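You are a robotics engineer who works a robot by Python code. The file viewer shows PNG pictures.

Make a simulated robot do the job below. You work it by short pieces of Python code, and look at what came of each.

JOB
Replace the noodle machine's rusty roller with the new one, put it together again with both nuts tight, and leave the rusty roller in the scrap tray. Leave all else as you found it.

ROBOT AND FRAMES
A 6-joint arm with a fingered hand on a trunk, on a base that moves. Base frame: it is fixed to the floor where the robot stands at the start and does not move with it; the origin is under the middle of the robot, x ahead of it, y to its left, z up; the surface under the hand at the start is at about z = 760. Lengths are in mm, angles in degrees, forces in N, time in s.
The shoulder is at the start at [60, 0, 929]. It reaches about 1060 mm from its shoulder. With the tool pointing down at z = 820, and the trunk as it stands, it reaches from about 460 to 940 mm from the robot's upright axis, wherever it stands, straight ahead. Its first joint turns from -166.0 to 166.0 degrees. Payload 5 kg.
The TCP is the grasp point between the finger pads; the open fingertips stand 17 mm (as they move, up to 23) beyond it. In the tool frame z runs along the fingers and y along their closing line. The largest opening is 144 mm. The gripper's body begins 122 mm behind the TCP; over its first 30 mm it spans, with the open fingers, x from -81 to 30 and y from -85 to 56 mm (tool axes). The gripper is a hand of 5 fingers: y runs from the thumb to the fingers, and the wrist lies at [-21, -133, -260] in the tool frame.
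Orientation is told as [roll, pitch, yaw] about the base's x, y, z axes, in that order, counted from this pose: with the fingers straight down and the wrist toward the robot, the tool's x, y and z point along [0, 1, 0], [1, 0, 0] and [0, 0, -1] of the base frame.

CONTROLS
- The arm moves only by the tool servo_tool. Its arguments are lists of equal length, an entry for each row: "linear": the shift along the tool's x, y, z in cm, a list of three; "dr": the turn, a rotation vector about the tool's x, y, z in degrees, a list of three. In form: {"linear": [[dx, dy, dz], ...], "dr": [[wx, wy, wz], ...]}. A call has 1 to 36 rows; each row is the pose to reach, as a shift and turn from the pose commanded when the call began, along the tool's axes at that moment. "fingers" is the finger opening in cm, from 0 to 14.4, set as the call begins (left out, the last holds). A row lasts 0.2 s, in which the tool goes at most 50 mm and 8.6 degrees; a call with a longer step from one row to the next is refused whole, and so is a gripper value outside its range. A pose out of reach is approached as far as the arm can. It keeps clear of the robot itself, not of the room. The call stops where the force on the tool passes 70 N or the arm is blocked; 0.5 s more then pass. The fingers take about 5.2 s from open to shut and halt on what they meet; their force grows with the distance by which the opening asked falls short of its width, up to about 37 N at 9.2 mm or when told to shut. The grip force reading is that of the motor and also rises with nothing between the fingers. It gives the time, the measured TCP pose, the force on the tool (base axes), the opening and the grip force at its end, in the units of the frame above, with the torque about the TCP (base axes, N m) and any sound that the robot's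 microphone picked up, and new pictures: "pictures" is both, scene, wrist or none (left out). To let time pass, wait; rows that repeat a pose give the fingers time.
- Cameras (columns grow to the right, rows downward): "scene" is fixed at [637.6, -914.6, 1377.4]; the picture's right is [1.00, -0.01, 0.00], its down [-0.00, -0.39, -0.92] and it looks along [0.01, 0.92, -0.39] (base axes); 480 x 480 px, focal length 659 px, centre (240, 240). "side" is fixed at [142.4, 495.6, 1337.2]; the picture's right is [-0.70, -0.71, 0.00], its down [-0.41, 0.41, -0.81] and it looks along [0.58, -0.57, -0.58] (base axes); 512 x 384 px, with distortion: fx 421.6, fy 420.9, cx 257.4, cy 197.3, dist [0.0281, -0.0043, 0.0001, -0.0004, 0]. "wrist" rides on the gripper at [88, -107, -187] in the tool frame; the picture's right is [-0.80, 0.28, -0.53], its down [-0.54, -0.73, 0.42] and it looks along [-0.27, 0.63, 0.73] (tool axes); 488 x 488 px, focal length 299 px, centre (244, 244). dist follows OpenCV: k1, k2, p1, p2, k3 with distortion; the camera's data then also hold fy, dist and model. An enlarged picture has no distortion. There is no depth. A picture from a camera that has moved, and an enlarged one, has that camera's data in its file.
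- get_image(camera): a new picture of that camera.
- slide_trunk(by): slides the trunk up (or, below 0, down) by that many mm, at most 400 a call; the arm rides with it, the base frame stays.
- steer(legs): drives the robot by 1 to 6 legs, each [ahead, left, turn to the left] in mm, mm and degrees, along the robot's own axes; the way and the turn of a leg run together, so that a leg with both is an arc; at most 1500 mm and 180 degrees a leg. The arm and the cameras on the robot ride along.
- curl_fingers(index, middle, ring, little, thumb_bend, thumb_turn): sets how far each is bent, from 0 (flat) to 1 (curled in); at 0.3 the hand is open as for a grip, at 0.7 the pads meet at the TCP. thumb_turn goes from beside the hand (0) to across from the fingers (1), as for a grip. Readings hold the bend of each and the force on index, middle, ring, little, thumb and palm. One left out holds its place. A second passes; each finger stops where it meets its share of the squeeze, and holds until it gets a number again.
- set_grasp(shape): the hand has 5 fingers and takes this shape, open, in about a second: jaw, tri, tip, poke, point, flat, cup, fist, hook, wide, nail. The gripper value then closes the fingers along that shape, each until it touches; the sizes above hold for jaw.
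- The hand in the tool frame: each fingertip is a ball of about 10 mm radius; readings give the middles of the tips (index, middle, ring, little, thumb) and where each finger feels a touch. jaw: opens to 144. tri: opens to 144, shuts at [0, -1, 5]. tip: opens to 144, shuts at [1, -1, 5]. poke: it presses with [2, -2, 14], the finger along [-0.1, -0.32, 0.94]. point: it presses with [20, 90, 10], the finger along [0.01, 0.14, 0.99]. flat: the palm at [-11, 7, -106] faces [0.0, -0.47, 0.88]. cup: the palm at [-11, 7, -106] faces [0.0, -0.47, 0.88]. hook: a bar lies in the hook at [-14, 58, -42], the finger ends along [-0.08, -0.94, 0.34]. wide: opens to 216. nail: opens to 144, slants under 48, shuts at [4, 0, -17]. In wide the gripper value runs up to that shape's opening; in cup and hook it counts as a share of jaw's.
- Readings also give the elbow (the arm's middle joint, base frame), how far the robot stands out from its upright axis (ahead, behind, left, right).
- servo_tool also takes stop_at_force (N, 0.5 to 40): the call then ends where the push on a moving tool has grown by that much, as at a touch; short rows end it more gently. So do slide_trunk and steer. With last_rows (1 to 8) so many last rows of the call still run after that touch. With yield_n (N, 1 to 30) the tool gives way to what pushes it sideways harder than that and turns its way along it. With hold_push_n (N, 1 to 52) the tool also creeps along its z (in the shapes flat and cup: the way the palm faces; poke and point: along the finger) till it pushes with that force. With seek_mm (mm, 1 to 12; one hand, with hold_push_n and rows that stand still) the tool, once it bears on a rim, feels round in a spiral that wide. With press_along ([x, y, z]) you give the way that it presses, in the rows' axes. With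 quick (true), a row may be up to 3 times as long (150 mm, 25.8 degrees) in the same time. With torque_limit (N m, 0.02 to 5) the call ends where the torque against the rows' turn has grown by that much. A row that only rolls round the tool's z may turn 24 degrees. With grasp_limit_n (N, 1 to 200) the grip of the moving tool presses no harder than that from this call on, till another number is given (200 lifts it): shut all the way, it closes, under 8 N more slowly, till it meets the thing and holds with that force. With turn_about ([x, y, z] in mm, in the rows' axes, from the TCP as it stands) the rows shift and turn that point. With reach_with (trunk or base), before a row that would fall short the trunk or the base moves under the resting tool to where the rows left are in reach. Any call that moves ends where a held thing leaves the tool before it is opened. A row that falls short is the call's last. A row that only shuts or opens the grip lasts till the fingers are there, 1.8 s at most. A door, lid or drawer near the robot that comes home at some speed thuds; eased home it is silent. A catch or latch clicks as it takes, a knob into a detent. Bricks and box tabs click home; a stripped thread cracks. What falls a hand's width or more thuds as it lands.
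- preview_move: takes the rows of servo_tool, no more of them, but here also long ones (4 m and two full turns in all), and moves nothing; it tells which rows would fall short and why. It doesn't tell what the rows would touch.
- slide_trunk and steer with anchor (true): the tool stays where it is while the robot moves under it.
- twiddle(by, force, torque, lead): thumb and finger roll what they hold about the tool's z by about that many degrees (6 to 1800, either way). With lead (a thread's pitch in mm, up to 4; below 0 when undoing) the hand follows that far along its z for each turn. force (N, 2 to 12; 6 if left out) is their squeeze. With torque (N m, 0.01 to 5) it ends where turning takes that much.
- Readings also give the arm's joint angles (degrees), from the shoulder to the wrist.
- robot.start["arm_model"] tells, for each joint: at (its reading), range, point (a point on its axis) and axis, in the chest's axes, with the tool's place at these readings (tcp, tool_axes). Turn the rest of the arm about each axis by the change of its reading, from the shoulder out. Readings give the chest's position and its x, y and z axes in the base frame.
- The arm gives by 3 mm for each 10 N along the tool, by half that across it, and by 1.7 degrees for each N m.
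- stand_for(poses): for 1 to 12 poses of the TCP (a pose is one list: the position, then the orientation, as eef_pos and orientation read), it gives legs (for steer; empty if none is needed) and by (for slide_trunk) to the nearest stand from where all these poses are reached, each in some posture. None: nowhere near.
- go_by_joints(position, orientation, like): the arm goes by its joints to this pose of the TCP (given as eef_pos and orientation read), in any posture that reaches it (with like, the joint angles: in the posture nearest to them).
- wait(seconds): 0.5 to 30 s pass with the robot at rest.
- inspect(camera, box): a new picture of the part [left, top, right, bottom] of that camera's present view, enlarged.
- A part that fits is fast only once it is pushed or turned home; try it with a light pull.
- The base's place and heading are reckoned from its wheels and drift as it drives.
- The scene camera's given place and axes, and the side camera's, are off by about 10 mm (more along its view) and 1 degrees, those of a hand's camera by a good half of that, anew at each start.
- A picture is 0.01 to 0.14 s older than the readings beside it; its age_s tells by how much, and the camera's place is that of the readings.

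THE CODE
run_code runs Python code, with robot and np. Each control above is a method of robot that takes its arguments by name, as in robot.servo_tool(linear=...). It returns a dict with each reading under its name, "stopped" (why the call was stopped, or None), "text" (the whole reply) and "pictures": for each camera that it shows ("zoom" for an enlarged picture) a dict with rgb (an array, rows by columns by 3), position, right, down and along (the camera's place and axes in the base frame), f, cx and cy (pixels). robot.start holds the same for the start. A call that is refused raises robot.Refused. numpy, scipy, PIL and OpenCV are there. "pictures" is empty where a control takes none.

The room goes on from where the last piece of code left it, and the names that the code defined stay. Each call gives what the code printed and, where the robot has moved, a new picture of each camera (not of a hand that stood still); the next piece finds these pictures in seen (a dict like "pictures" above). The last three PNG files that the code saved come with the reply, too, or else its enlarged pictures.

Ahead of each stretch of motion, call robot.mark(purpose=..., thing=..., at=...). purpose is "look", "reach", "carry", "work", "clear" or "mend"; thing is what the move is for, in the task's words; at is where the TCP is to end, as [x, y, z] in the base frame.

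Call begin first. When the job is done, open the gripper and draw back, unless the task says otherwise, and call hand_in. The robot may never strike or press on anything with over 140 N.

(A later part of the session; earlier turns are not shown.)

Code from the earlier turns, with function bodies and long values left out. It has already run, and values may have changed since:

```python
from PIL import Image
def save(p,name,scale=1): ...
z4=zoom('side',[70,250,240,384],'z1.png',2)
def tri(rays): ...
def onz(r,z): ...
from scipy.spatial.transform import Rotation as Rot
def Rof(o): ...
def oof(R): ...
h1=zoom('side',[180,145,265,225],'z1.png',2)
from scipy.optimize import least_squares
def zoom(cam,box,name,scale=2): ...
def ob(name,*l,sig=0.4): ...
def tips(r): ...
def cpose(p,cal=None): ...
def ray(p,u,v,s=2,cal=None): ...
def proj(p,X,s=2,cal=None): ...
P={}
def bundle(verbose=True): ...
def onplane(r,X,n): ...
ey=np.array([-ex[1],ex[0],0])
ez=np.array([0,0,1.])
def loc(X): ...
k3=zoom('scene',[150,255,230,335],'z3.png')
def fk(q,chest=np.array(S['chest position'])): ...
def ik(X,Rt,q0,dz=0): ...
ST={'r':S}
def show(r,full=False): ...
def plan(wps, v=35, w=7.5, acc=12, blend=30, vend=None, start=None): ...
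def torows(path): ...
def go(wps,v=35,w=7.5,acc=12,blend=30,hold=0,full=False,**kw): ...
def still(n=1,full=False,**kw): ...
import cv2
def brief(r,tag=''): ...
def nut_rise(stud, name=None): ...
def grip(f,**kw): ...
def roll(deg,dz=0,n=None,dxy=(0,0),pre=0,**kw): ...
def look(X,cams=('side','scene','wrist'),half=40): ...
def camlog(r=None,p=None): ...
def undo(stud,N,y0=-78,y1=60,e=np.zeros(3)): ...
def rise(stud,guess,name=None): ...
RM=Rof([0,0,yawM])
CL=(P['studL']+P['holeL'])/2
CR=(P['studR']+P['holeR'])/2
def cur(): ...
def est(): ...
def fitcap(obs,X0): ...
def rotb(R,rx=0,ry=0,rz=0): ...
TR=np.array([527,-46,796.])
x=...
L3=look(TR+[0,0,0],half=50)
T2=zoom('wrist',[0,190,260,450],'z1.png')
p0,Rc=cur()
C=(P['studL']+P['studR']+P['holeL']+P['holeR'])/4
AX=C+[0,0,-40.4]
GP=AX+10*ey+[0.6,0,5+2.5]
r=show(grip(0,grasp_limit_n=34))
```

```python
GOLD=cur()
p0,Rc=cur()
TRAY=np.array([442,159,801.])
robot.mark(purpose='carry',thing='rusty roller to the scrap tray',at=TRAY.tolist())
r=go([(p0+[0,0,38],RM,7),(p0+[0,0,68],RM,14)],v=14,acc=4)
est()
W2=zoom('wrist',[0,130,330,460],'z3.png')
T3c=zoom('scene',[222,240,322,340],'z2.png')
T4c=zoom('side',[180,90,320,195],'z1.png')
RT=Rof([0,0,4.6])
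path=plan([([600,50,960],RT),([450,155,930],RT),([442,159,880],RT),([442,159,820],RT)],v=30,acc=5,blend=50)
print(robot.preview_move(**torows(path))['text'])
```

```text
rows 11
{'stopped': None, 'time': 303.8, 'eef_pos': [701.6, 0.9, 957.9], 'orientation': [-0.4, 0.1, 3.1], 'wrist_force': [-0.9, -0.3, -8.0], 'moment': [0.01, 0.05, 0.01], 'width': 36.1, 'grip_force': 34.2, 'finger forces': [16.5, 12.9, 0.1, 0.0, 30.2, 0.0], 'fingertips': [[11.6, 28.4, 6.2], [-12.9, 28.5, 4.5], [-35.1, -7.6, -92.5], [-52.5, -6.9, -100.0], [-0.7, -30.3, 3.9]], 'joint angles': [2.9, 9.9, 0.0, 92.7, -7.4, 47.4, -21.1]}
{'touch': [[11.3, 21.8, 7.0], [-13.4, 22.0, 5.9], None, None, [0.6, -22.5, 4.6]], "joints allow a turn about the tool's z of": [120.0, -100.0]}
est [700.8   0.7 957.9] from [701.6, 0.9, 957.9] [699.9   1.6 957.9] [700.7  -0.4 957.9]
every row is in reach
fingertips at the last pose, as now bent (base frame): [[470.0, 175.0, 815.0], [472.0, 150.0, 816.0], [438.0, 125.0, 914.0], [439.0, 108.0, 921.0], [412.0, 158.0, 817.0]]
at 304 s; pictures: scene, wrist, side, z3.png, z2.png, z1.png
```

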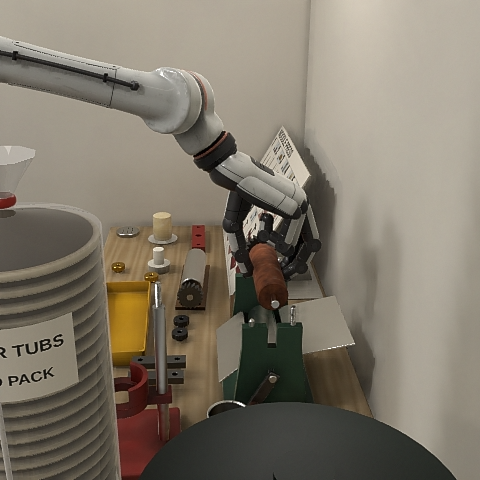

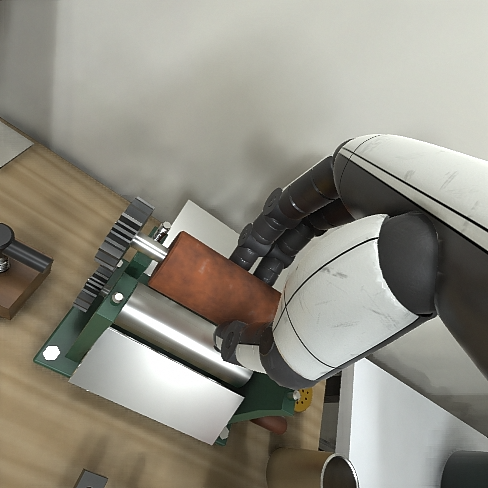

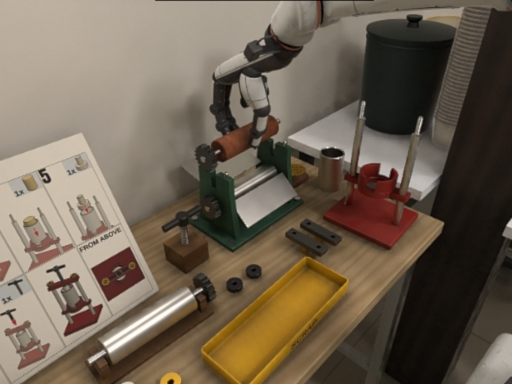

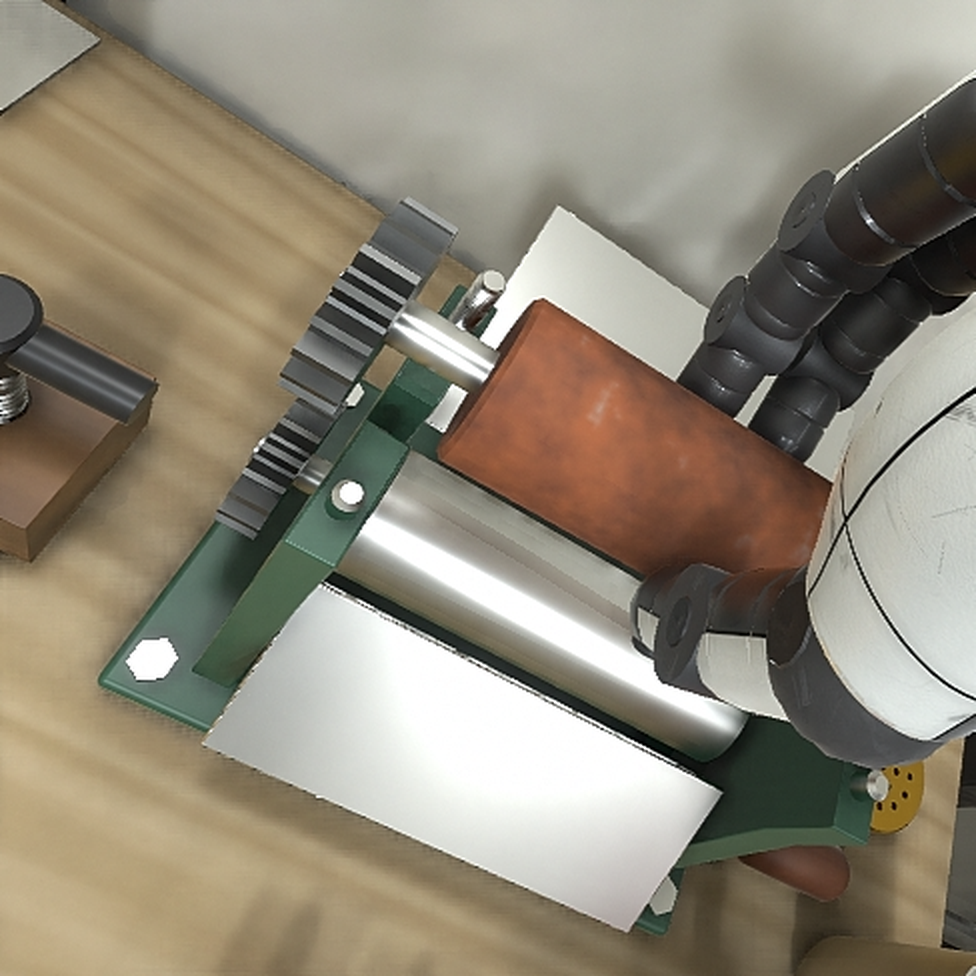

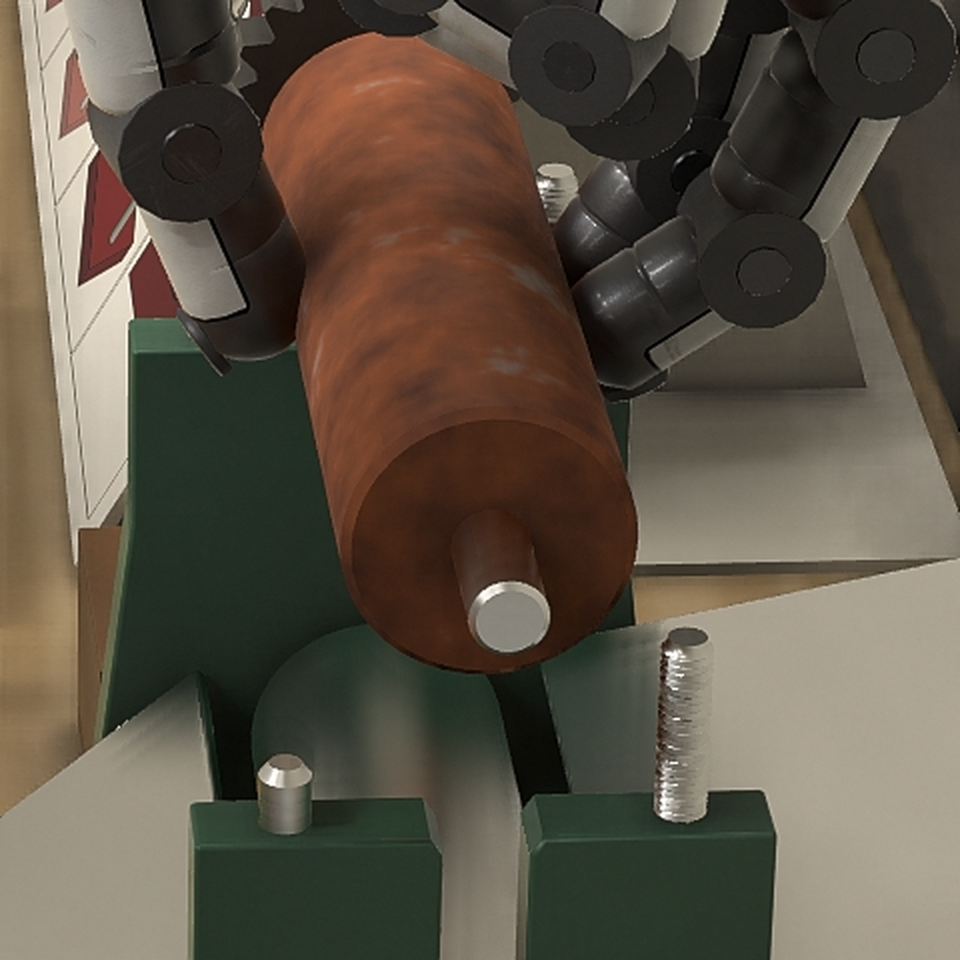

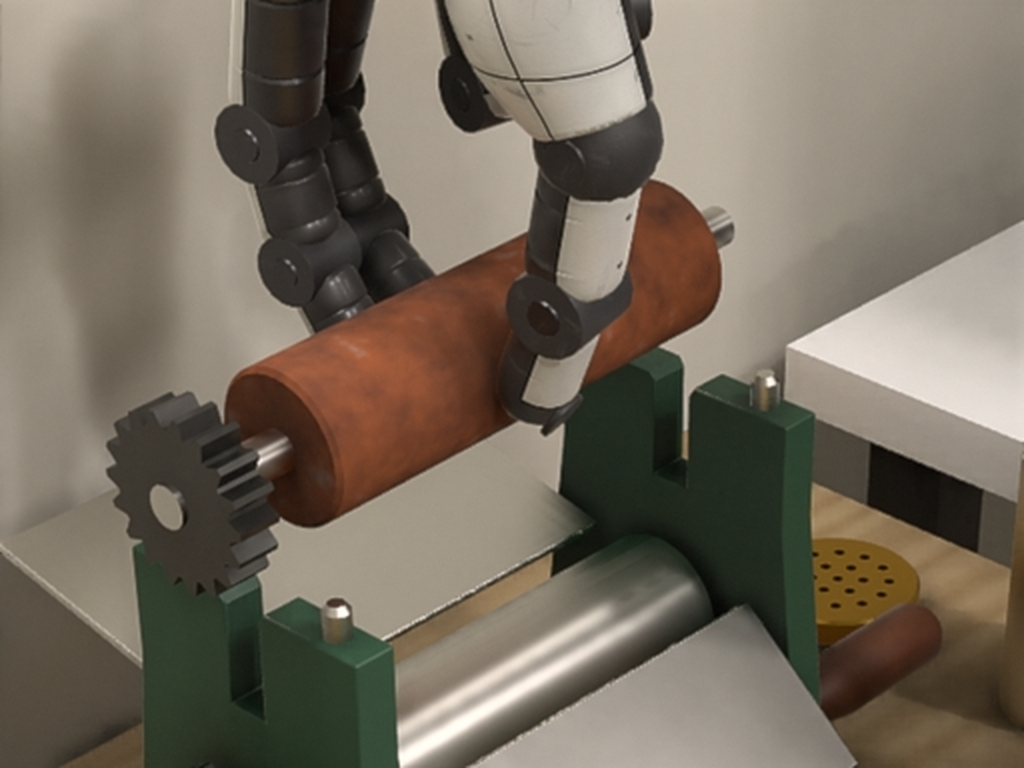

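```python
RT=Rof([0,0,4.0])
r=go([([600,50,962],RT),([450,155,930],RT),([442.5,159,880],RT),([442.5,159,818],RT)],v=30,acc=5,blend=50)
est()
L3=look(np.array([442,159,800.]),half=85,cams=('side','wrist'))
T3c=zoom('scene',[85,270,185,370],'z3.png')
```

```text
rows 20
{'stopped': None, 'time': 308.8, 'eef_pos': [442.8, 159.9, 819.1], 'orientation': [0.1, 0.1, 3.8], 'wrist_force': [1.0, 0.7, -7.8], 'moment': [0.03, 0.04, 0.04], 'width': 36.0, 'grip_force': 33.9, 'finger forces': [16.4, 12.9, 0.1, 0.0, 30.1, 0.1], 'fingertips': [[11.6, 28.4, 6.2], [-12.9, 28.5, 4.5], [-35.1, -7.6, -92.5], [-52.5, -6.9, -100.0], [-0.7, -30.3, 3.9]], 'joint angles': [-27.1, -19.3, 0.0, 143.0, -40.6, 29.6, 42.0]}
{'touch': [[11.2, 21.8, 7.1], [-13.1, 21.5, 5.5], None, None, [-0.3, -22.9, 4.9]], "joints allow a turn about the tool's z of": [200.0, 0.0]}
est [443.2 160.4 820.1] from [442.8, 159.9, 819.1] [443.  161.7 820.4] [443.8 159.5 820.8]
at 309 s; pictures: scene, wrist, side, z1.png, z2.png, z3.png
```

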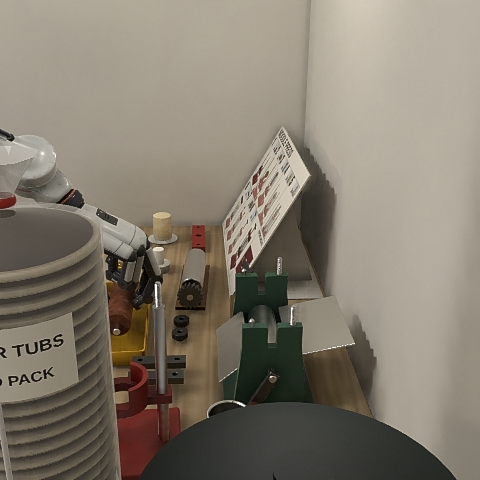

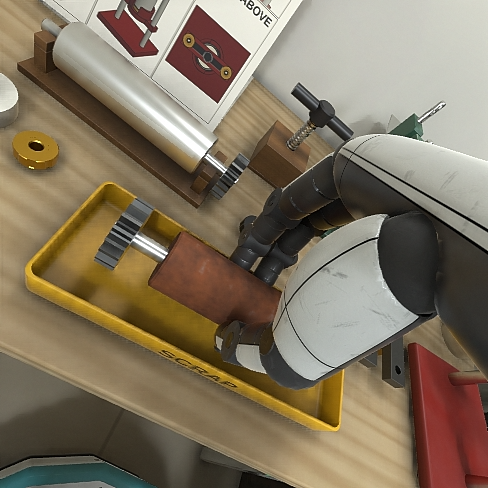

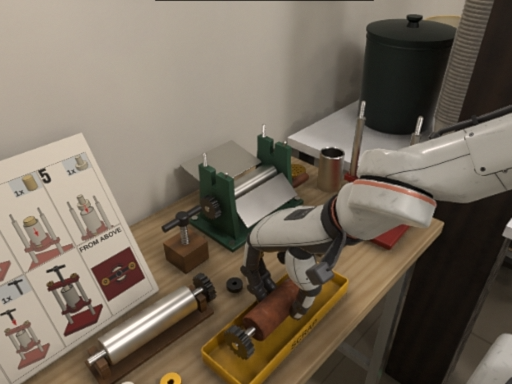

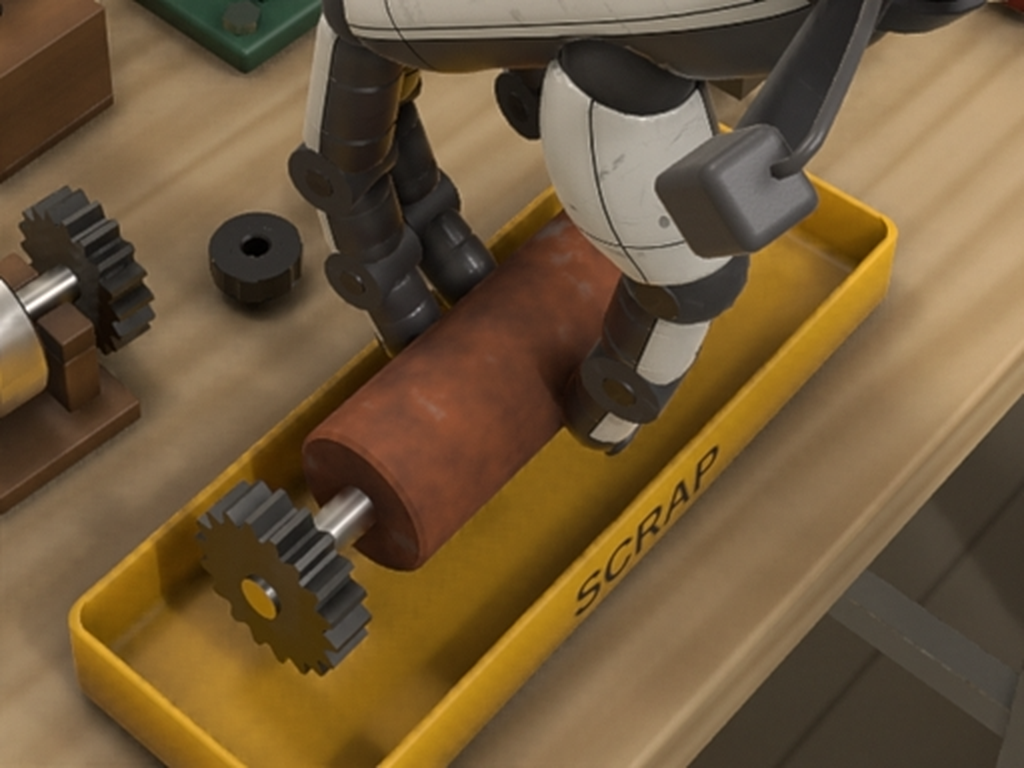

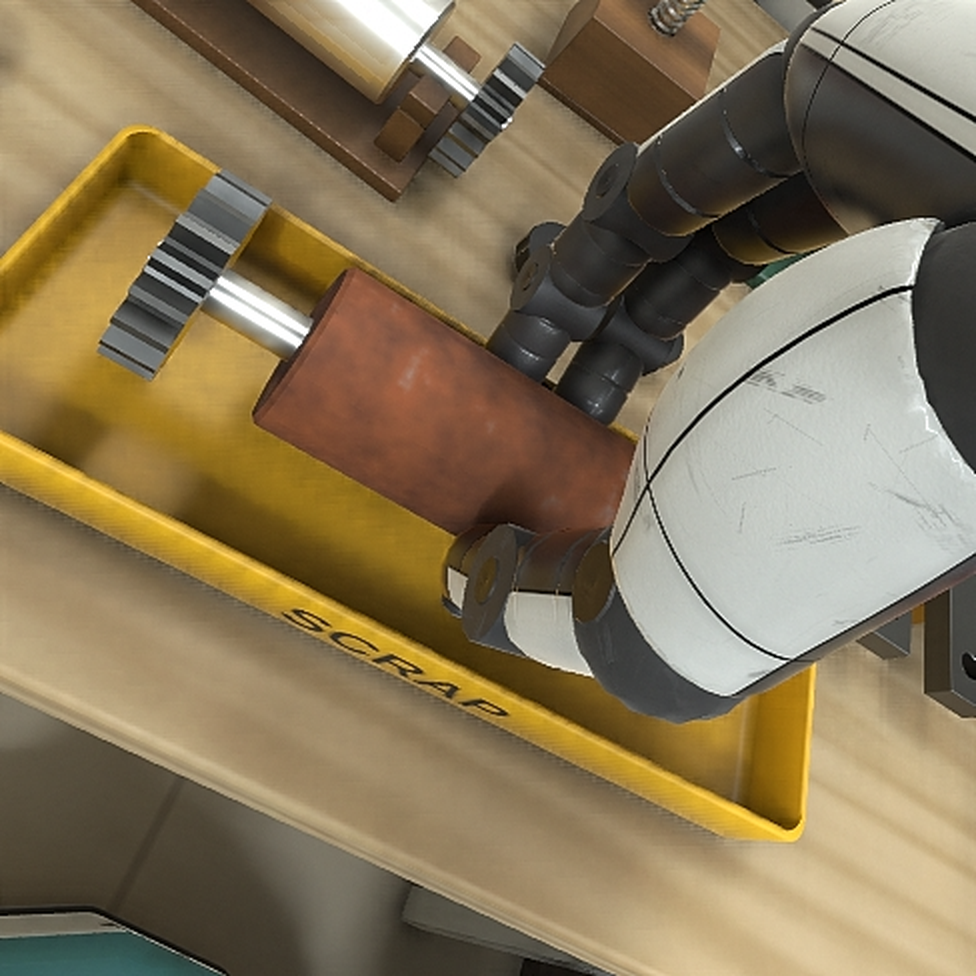

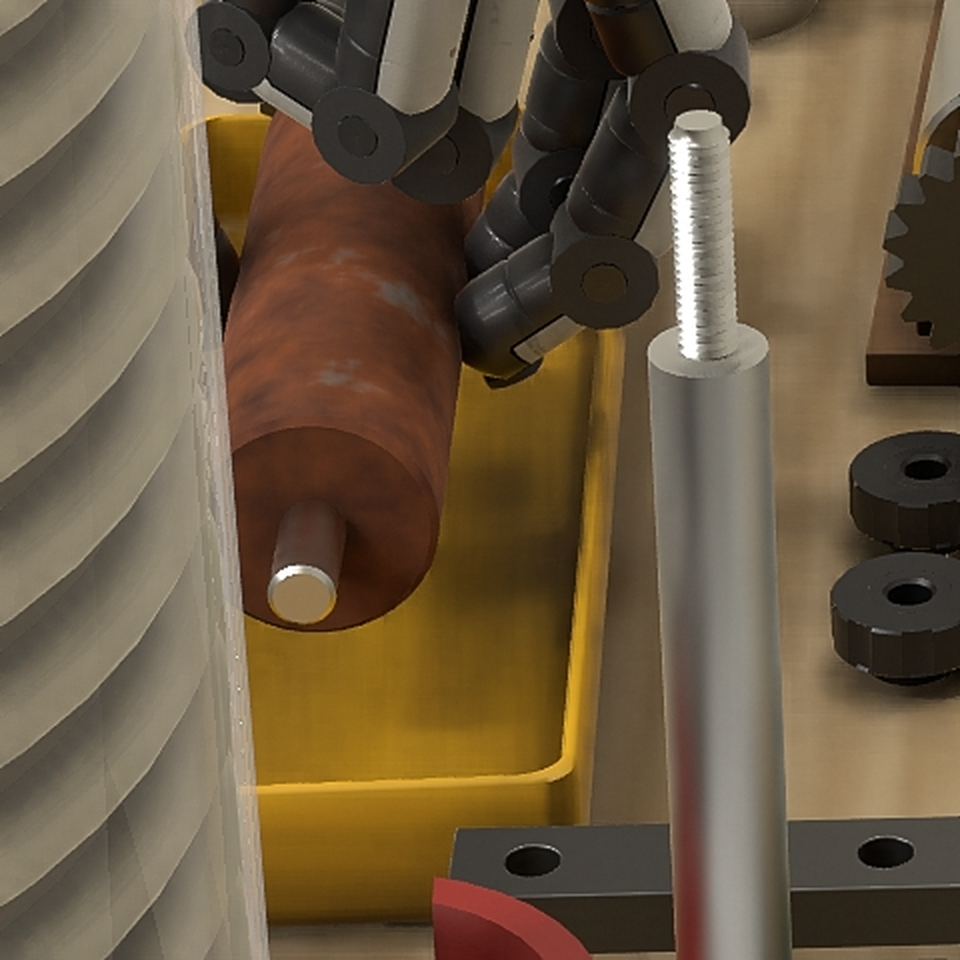

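```python
G4=zoom('wrist',[10,0,270,260],'z1.png')
p0,Rc=cur()
r=go([([442.3,159,805],RT,4),([442.3,159,798],RT,2)],v=4,acc=3,stop_at_force=3)
est()
robot.mark(purpose='clear',thing='rusty roller in the scrap tray',at=[442,159,900])
r=show(grip(4.9))
L3=look(np.array([442,159,800.]),half=85,cams=('side','wrist','side'))
save(G4,'z1.png',2)
```

```text
rows 9
{'stopped': None, 'time': 310.9, 'eef_pos': [441.3, 159.9, 797.2], 'orientation': [0.1, 0.2, 3.8], 'wrist_force': [-0.7, -0.1, -7.7], 'moment': [0.03, -0.02, -0.01], 'width': 36.0, 'grip_force': 33.9, 'finger forces': [16.5, 13.0, 0.0, 0.1, 30.2, 0.1], 'fingertips': [[11.6, 28.4, 6.2], [-12.9, 28.5, 4.5], [-35.1, -7.6, -92.5], [-52.5, -6.9, -100.0], [-0.7, -30.3, 3.9]], 'joint angles': [-27.1, -17.1, 0.0, 144.8, -45.0, 25.8, 48.9]}
{'touch': [[11.9, 22.1, 6.5], [-13.0, 22.4, 5.8], None, None, [-0.8, -22.6, 5.5]], "joints allow a turn about the tool's z of": [200.0, 0.0]}
est [442.1 160.1 797.5] from [441.3, 159.9, 797.2] [442.3 161.1 798.4] [442.7 159.2 797. ]
{'stopped': None, 'time': 312.4, 'eef_pos': [441.6, 159.3, 799.0], 'orientation': [0.0, -0.3, 4.2], 'wrist_force': [0.9, -0.7, 4.2], 'moment': [-0.02, -0.07, -0.03], 'width': 50.1, 'grip_force': 0.0, 'finger forces': [0.0, 4.3, 0.1, 0.0, 4.3, 0.0], 'fingertips': [[12.0, 33.9, 5.1], [-12.0, 35.5, 4.8], [-34.8, -9.7, -80.3], [-51.1, -10.9, -90.9], [0.0, -34.2, 4.4]], 'joint angles': [-27.1, -17.4, 0.0, 145.0, -45.5, 25.5, 49.2]}
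{'mean force': [0.79, 0.14, -0.8], 'touch': [None, [-12.4, 45.1, 8.4], None, None, [4.8, -43.6, 9.1]], "joints allow a turn about the tool's z of": [200.0, 0.0]}
at 312 s; pictures: scene, wrist, side, z2.png, z3.png, z1.png
```

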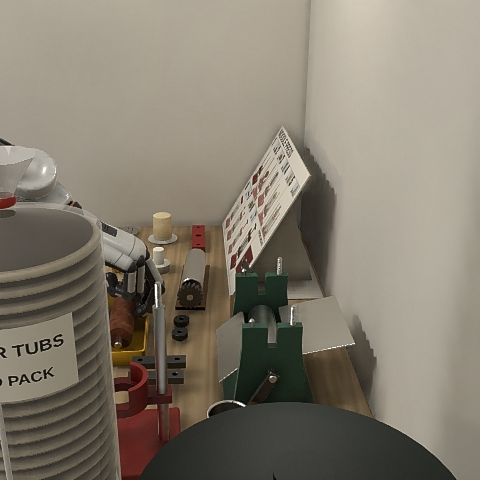

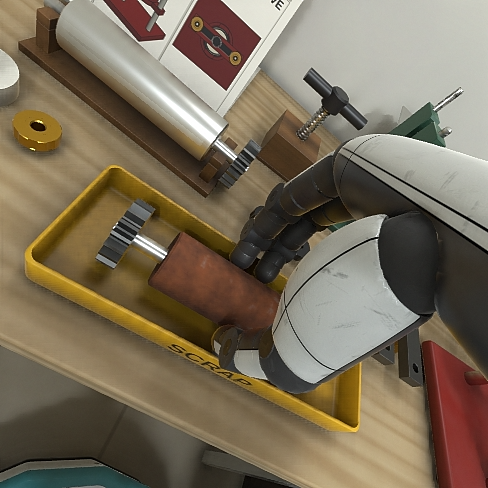

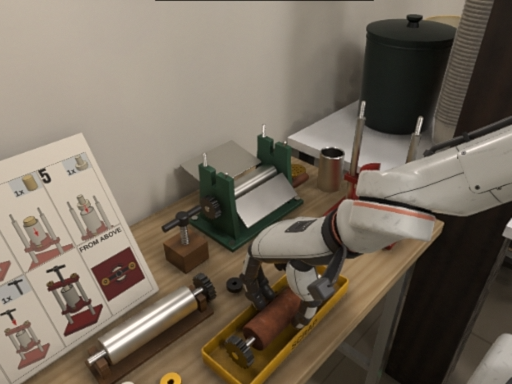

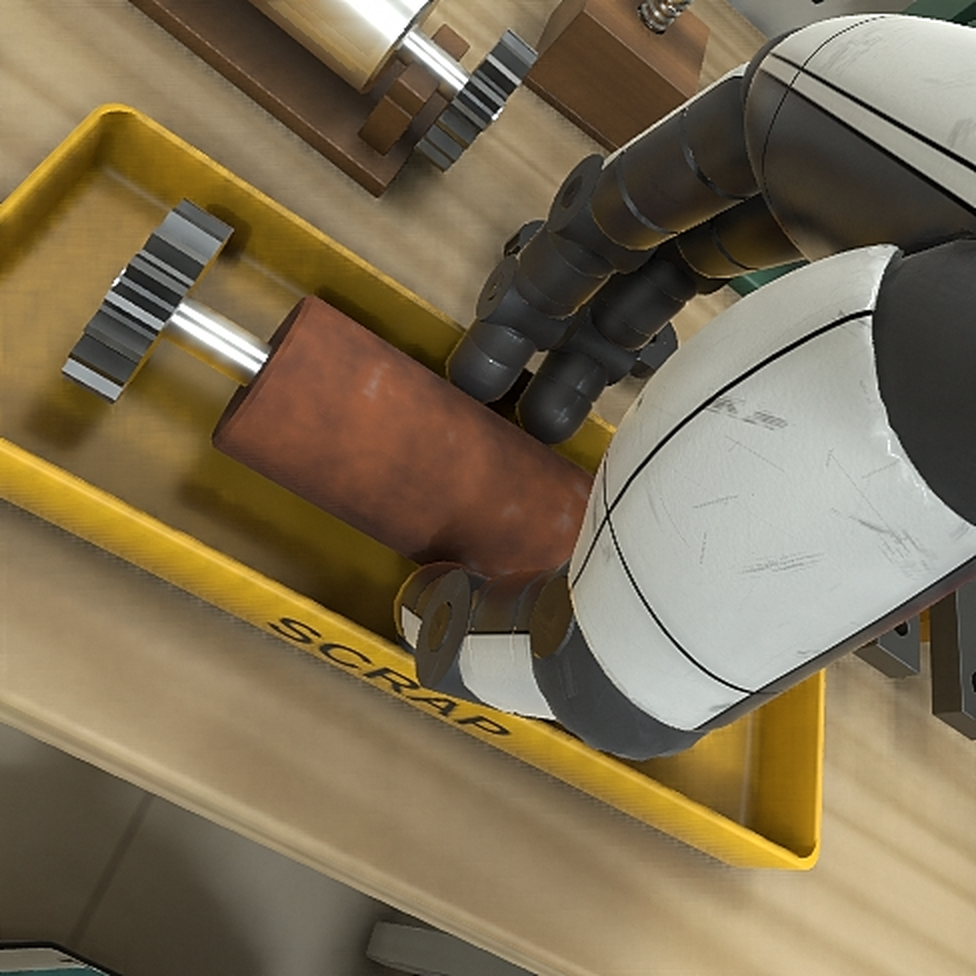

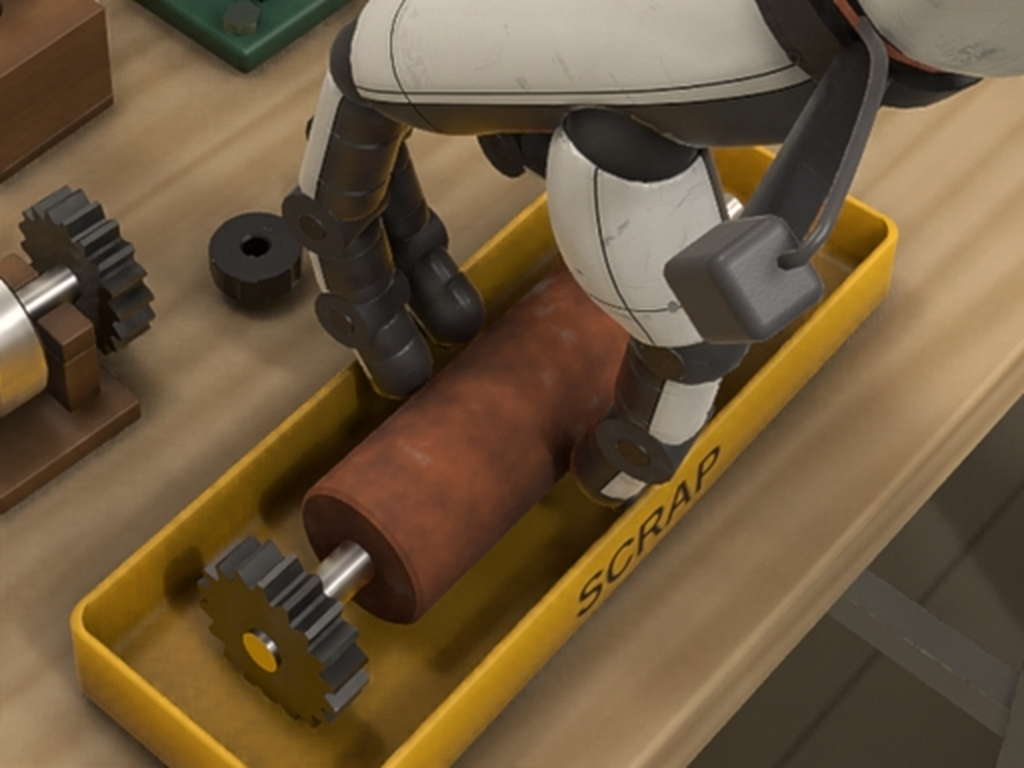

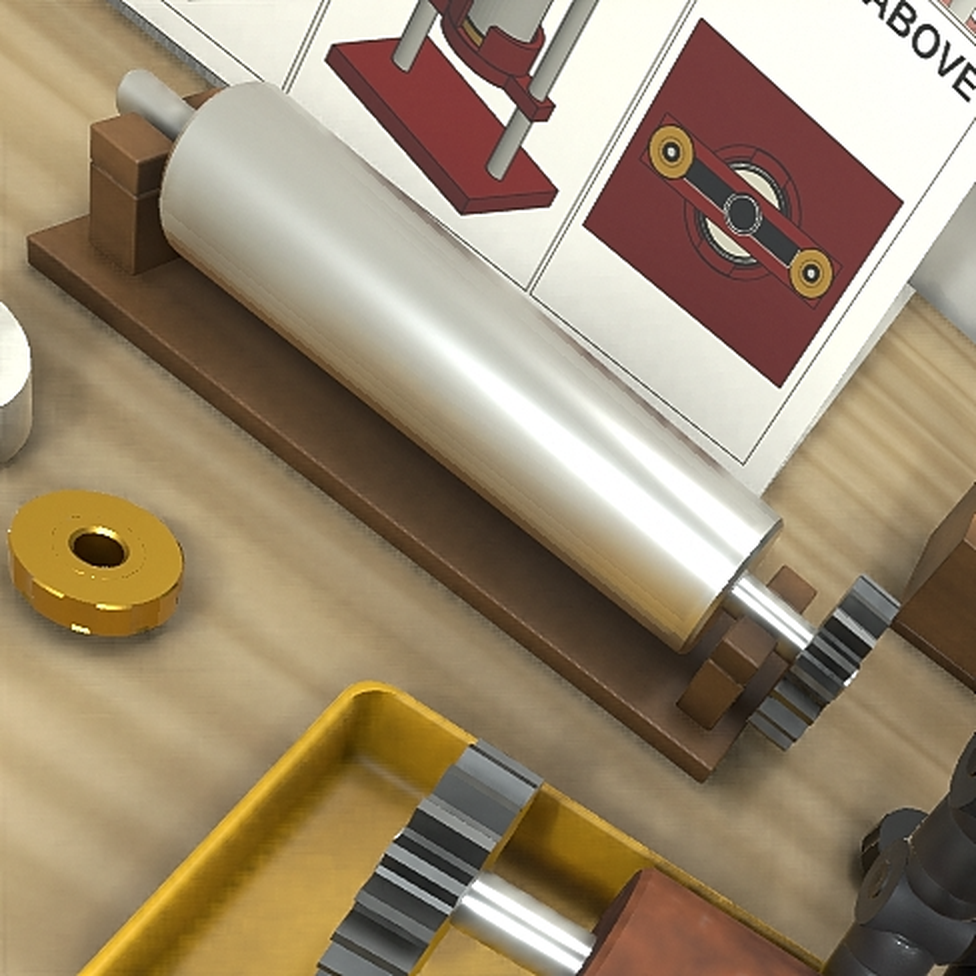

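```python
def fr(x):
    c=x[:3]; a=np.array([-np.sin(np.radians(x[3])),np.cos(np.radians(x[3])),0])
    r=[]
    for p,u,v,t in ((k3,479,512,-113.9),(z4,138,641,99.8)):
        o,d=ray(p,u,v); r+=list(np.cross(c+a*t-o,d))
    # silhouettes
    for p,u,v,rad in ((k3,437,0,x[4]),(k3,372,350,x[4]),(k3,676,50,x[4]),(k3,634,400,x[4]),(z4,200,498,x[4]),(z4,665,211,x[4]),(z4,290,648,x[4]),(z4,740,345,x[4])):
        o,d=ray(p,u,v); n=np.cross(d,a); n/=np.linalg.norm(n); r.append(abs((c-o)@n)-rad)
    return np.array(r)
s=least_squares(fr,[565,322,799,0,22.5]); print(s.x,s.fun); NR=s.x
aN=np.array([-np.sin(np.radians(NR[3])),np.cos(np.radians(NR[3])),0]); xN=np.array([aN[1],-aN[0],0])
def rect(p,c,ax,half=30,n=480):
    t=np.linspace(-half,half,n); U,V=np.meshgrid(t,-t)
    X=c+U[...,None]*ax+V[...,None]*ez
    o,M=cpose(p); w=(X-o)@M
    im=cv2.remap(np.asarray(p['rgb']).astype('uint8'),(p['cx']+p['f']*w[...,0]/w[...,2]-.5).astype('float32'),(p['cy']+p['f']*w[...,1]/w[...,2]-.5).astype('float32'),cv2.INTER_CUBIC)
    im=np.clip(255*(im/255.)**0.6,0,255).astype('uint8')
    for a in range(0,360,20):
        q=(int(n/2+25.8*n/2/half*np.sin(np.radians(a))),int(n/2-25.8*n/2/half*np.cos(np.radians(a)))); cv2.circle(im,q,2,(255,0,0),-1)
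    cv2.circle(im,(n//2,n//2),2,(255,0,0),-1)
    return im
yawM=np.degrees(np.arctan2(CR[0]-CL[0],CL[1]-CR[1])); print(yawM)
ex=np.array([np.cos(np.radians(yawM)),np.sin(np.radians(yawM)),0]); ey=np.array([-ex[1],ex[0],0])
g=zoom('side',[170,178,255,242],None)
LG=AX+[0,0,-47.3]+112*ey
ims=[rect(k3,NR[:3]-112*aN,xN),rect(g,LG,ex),rect(h1,AX+112*ey,ex),rect(h1,LG,ex)]
Image.fromarray(np.vstack([np.hstack(ims[:2]),np.hstack(ims[2:])])).save('z1.png')
```

```text
[565.  322.4 797.   -0.7  22.2] [ 0.7  0.  -0.  -0.3 -0.  -0.2  0.1 -0.3  0.2  0.3 -0.1 -0.6  0.2  0.1]
2.975830699422105
at 312 s; pictures: z1.png
```

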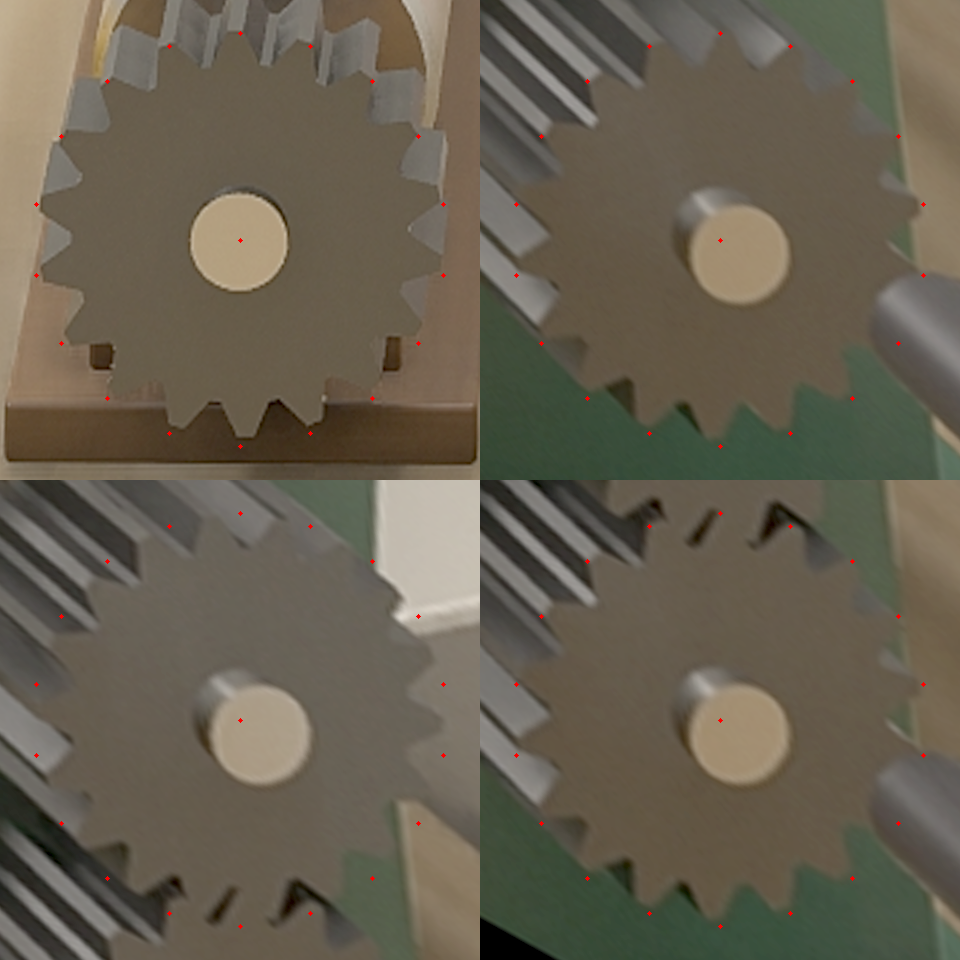

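```python
def Rpick(th): return Rot.from_rotvec(-aN*np.radians(th)).as_matrix()@Rof([0,0,180+NR[3]])
GN=NR[:3]-9*aN
q0=np.array([-28.3,57,0,50,-30,125,160.])
for dz in (0,50,100,150):
    for th in (0,4,8,12.3):
        R=Rpick(th); X=GN-R@np.array([0,-0.6,5.3])
        print(dz,th,ik(X,R,q0,dz),ik(X+[0,0,60],R,q0,dz))
```

```text
0 0 (array([-27.6,  54. ,   0. ,  47.5, -39.7, 144.6, 152.4]), 0.0) (array([-27.6,  53.3,   0. ,  40.3, -57.9, 166.7, 135.8]), 0.0)
0 4 (array([-28.3,  49.5,   0. ,  54. , -33.5, 133.6, 159.9]), 0.0) (array([-28.3,  48.3,   0. ,  47.6, -43.6, 148.1, 151.3]), 0.0)
0 8 (array([-29.1,  45.4,   0. ,  59.9, -29.4, 124.5, 165.6]), 0.0) (array([-29.1,  44. ,   0. ,  54. , -37. , 136.7, 159.4]), 0.0)
0 12.3 (array([-30. ,  41.4,   0. ,  65.7, -26.2, 115.8, 170.8]), 0.0) (array([-30. ,  39.7,   0. ,  60.1, -32.4, 126.8, 165.9]), 0.0)
50 0 (array([-27.6,  56. ,   0. ,  51. , -32.7, 134.4, 158.2]), 0.0) (array([-27.6,  53.7,   0. ,  46.5, -41.5, 147.2, 150.8]), 0.0)
50 4 (array([-28.3,  51.7,   0. ,  57.4, -28.1, 124.8, 164.1]), 0.0) (array([-28.3,  49.2,   0. ,  53.2, -34.8, 135.7, 158.8]), 0.0)
50 8 (array([-29.1,  47.7,   0. ,  63.1, -24.9, 116.3, 168.9]), 0.0) (array([-29.1,  45.1,   0. ,  59.1, -30.4, 126.3, 164.8]), 0.0)
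50 12.3 (array([-30. ,  43.9,   0. ,  68.8, -22.2, 108. , 173.6]), 0.0) (array([-30. ,  41.1,   0. ,  64.9, -27.1, 117.5, 170.1]), 0.0)
100 0 (array([-27.6,  59. ,   0. ,  52.8, -28. , 126.6, 161.8]), 0.0) (array([-27.6,  55.5,   0. ,  50.4, -33.9, 136.2, 157.2]), 0.0)
100 4 (array([-28.3,  54.7,   0. ,  59.2, -24.1, 117.5, 167. ]), 0.0) (array([-28.3,  51.1,   0. ,  56.8, -29.1, 126.4, 163.4]), 0.0)
100 8 (array([-29.1,  50.9,   0. ,  65. , -21.3, 109.3, 171.4]), 0.0) (array([-29.1,  47.2,   0. ,  62.6, -25.7, 117.8, 168.4]), 0.0)
100 12.3 (array([-30. ,  47.1,   0. ,  70.7, -18.9, 101.2, 175.7]), 0.0) (array([-30. ,  43.3,   0. ,  68.3, -22.9, 109.5, 173.1]), 0.0)
150 0 (array([-27.6,  62.8,   0. ,  53. , -24.4, 120.4, 164.3]), 0.0) (array([-27.6,  58.3,   0. ,  52.5, -28.8, 128. , 161.2]), 0.0)
150 4 (array([-28.3,  58.5,   0. ,  59.6, -21. , 111.5, 169. ]), 0.0) (array([-28.3,  54. ,   0. ,  58.9, -24.9, 118.9, 166.5]), 0.0)
150 8 (array([-29.1,  54.7,   0. ,  65.6, -18.3, 103.3, 173.2]), 0.0) (array([-29.1,  50.2,   0. ,  64.7, -21.9, 110.6, 171. ]), 0.0)
150 12.3 (array([-30. ,  51. ,   0. ,  71.4, -16.2,  95.2, 177.3]), 0.0) (array([-30. ,  46.4,   0. ,  70.4, -19.5, 102.5, 175.3]), 0.0)
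at 312 s; pictures: none, as the robot has not moved
```

```python
TH=10.5
RP=Rpick(TH); XP=GN-RP@np.array([0,-0.6,5.6])
def Rmid(yaw,tilt,az=0):
    ax=np.array([np.sin(np.radians(az)),-np.cos(np.radians(az)),0])
    return Rot.from_rotvec(ax*np.radians(tilt)).as_matrix()@Rof([0,0,yaw])
def check(path,q=None,every=2):
    q=q if q is not None else ST['r']['joint angles']; mx=0
    for i,(p,R) in enumerate(path):
        qn,e=ik(p,R,q); mx=max(mx,np.abs(qn-q).max()); q=qn
        if i%every==0 or i==len(path)-1: print(i,p,oof(R),q,e)
    print('max step',mx); return q
p0,Rc=cur()
wps=[(p0+[0,0,15],Rc,7),(p0+[0,0,55],Rc,20),([455,190,880],Rmid(-45,3)),([485,235,885],Rmid(-90,10)),([525,280,875],Rmid(-135,15)),(XP+[0,0,52],RP)]
path=plan(wps,v=30,w=8.4,acc=6,blend=25); print(len(path),XP)
qP=check(path)
print(robot.preview_move(**torows(path+[(XP,RP)]))['text'])
```

```text
29 [563.3 313.4 802.4]
0 [442.  160.1 802.6] [ 0.  -0.3  4.2] [-27.4 -17.9   0.  144.8 -45.   26.1  48.4] 0.0
2 [442.  160.1 816.9] [ 0.  -0.3  4.2] [-27.4 -19.4   0.  143.8 -42.1  28.6  43.9] 0.0
4 [442.2 160.7 845.3] [ 0.  -0.3  4.2] [-27.5 -22.    0.  141.3 -38.2  33.6  36.7] 0.0
6 [445.5 168.1 861.2] [ 0.4 -1.  -9. ] [-34.2 -20.2   0.  137.8 -52.5  46.5  57.6] 0.0
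8 [449.9 178.2 869.9] [  1.1  -1.6 -25.7] [-40.6 -14.5   0.  132.1 -61.7  62.5  74.5] 0.0
10 [455.1 189.2 877.8] [  2.   -2.1 -42.4] [-44.4  -7.4   0.  124.6 -65.4  77.7  85.1] 0.0
12 [464.3 204.  881.6] [  4.7  -2.1 -59. ] [-46.   -0.1   0.  116.7 -66.8  89.5  95.1] 0.0
14 [475.3 220.5 883.4] [  7.7  -1.4 -75.6] [-46.3   7.4   0.  107.9 -66.9 100.3 103.8] 0.0
16 [487.3 237.1 883.8] [ 10.2   0.5 -92. ] [-45.5  14.5   0.   98.5 -66.  110.1 111.6] 0.0
18 [501.6 253.7 880.8] [  11.3    4.3 -108.2] [-43.3  20.8   0.   89.4 -62.7 117.2 119.5] 0.0
20 [516.4 270.3 877.1] [  11.3    8.3 -124.5] [-40.9  26.4   0.   80.8 -58.5 122.6 128.6] 0.0
22 [530.8 285.  871.7] [   9.1   11.1 -141.1] [-37.9  31.8   0.   72.5 -53.2 127.3 137.7] 0.0
24 [544.8 297.3 864.4] [   5.2   11.6 -158.2] [-34.2  37.    0.   64.6 -46.5 131.2 146.8] 0.0
26 [558.1 308.9 857.2] [   1.4   11.  -174.4] [-30.9  40.6   0.   59.6 -37.4 130.7 158.7] 0.0
28 [563.3 313.4 854.4] [  0.   10.5 179.3] [-29.6  41.6   0.   58.5 -33.1 129.1 164.2] 0.0
max step 12.873080662562387
would fall short: row 28, 29, 30 (row 28: joint 6 at its end (1 is at the shoulder); short by 1.0 mm and 22.0 degrees; another posture of the arm reaches the last pose; with reach_with the robot looks for a place from which the rows are in reach)
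fingertips at the last pose, as now bent (base frame): [[530.0, 301.0, 788.0], [529.0, 325.0, 788.0], [559.0, 347.0, 880.0], [558.0, 364.0, 891.0], [597.0, 312.0, 801.0]]
at 312 s; pictures: scene, wrist, side
```

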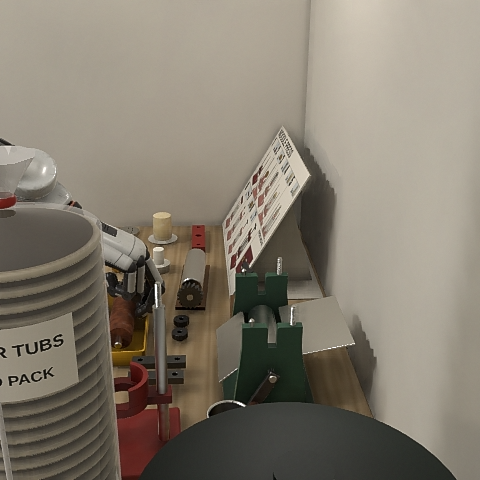

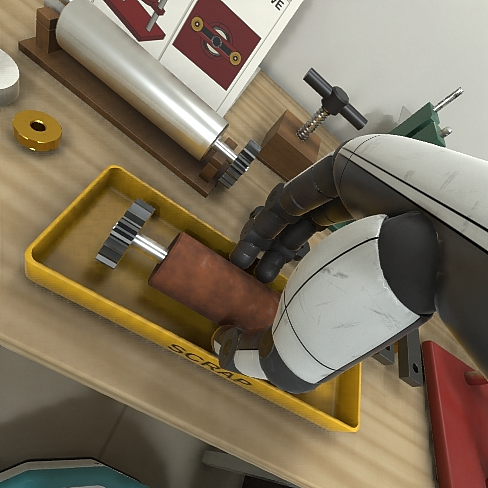

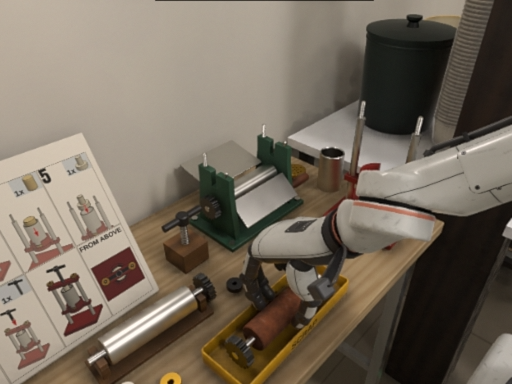

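```python
def torows(path):
    p0,Rc=cur(); dr=[]; prev=np.zeros(3)
    for p,R in path:
        v=Rot.from_matrix(Rc.T@R).as_rotvec(); n=np.linalg.norm(v)
        if n>1e-6:
            v2=v*(1-2*np.pi/n)
            if np.linalg.norm(v2-prev)<np.linalg.norm(v-prev): v=v2
        prev=v; dr.append(np.degrees(v).tolist())
    return dict(linear=[(Rc.T@(p-p0)/10).tolist() for p,R in path],dr=dr)
path=plan(wps,v=30,w=8.0,acc=6,blend=25)
rows=torows(path+[(XP,RP)]); print(np.linalg.norm(np.diff(rows['dr'],axis=0),axis=1).max())
print(robot.preview_move(**rows)['text'])
```

```text
8.09637881220802
every row is in reach
fingertips at the last pose, as now bent (base frame): [[530.0, 301.0, 788.0], [529.0, 325.0, 788.0], [559.0, 347.0, 880.0], [558.0, 364.0, 891.0], [597.0, 312.0, 801.0]]
at 312 s; pictures: scene, wrist, side
```

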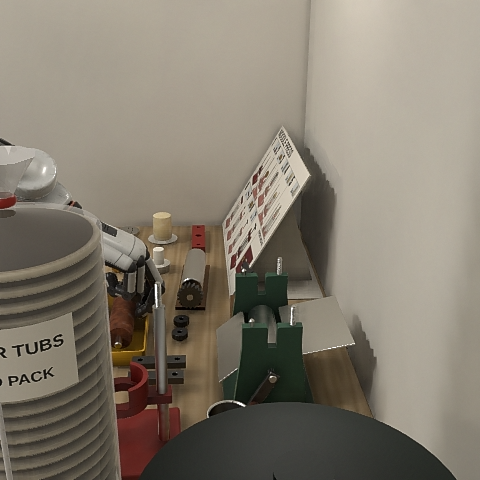

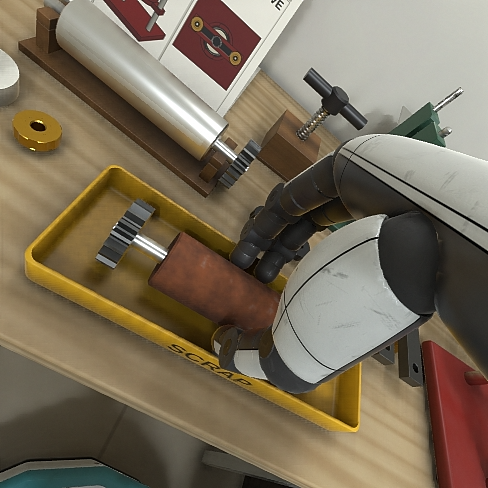

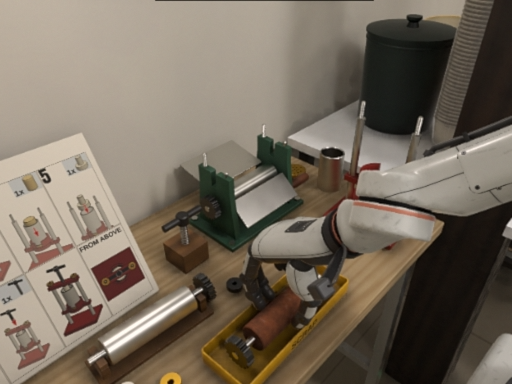

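```python
robot.mark(purpose='reach',thing='new roller',at=XP.tolist())
r=go(wps,v=30,w=8.0,acc=6,blend=25)
est()
L3=look(XP+[0,0,20],half=62)
```

```text
rows 30
{'stopped': None, 'time': 319.4, 'eef_pos': [562.8, 311.3, 850.6], 'orientation': [-0.1, 10.0, 179.1], 'wrist_force': [0.1, 0.4, -0.2], 'moment': [0.0, -0.01, -0.03], 'width': 46.8, 'grip_force': 0.0, 'finger forces': [0.0, 0.0, 0.0, 0.0, 0.0, 0.0], 'fingertips': [[12.0, 33.9, 5.1], [-13.0, 34.0, 5.6], [-35.0, -9.2, -78.7], [-51.2, -11.9, -87.5], [-0.5, -36.1, 5.1]], 'joint angles': [-29.2, 41.6, 0.0, 59.0, -32.7, 128.9, 164.1]}
{"joints allow a turn about the tool's z of": [0.0, -200.0]}
est [563.8 311.2 850.5] from [562.8, 311.3, 850.6] [563.4 311.4 851.1] [565.1 310.8 849.7]
at 319 s; pictures: scene, wrist, side, z1.png, z2.png, z3.png
```

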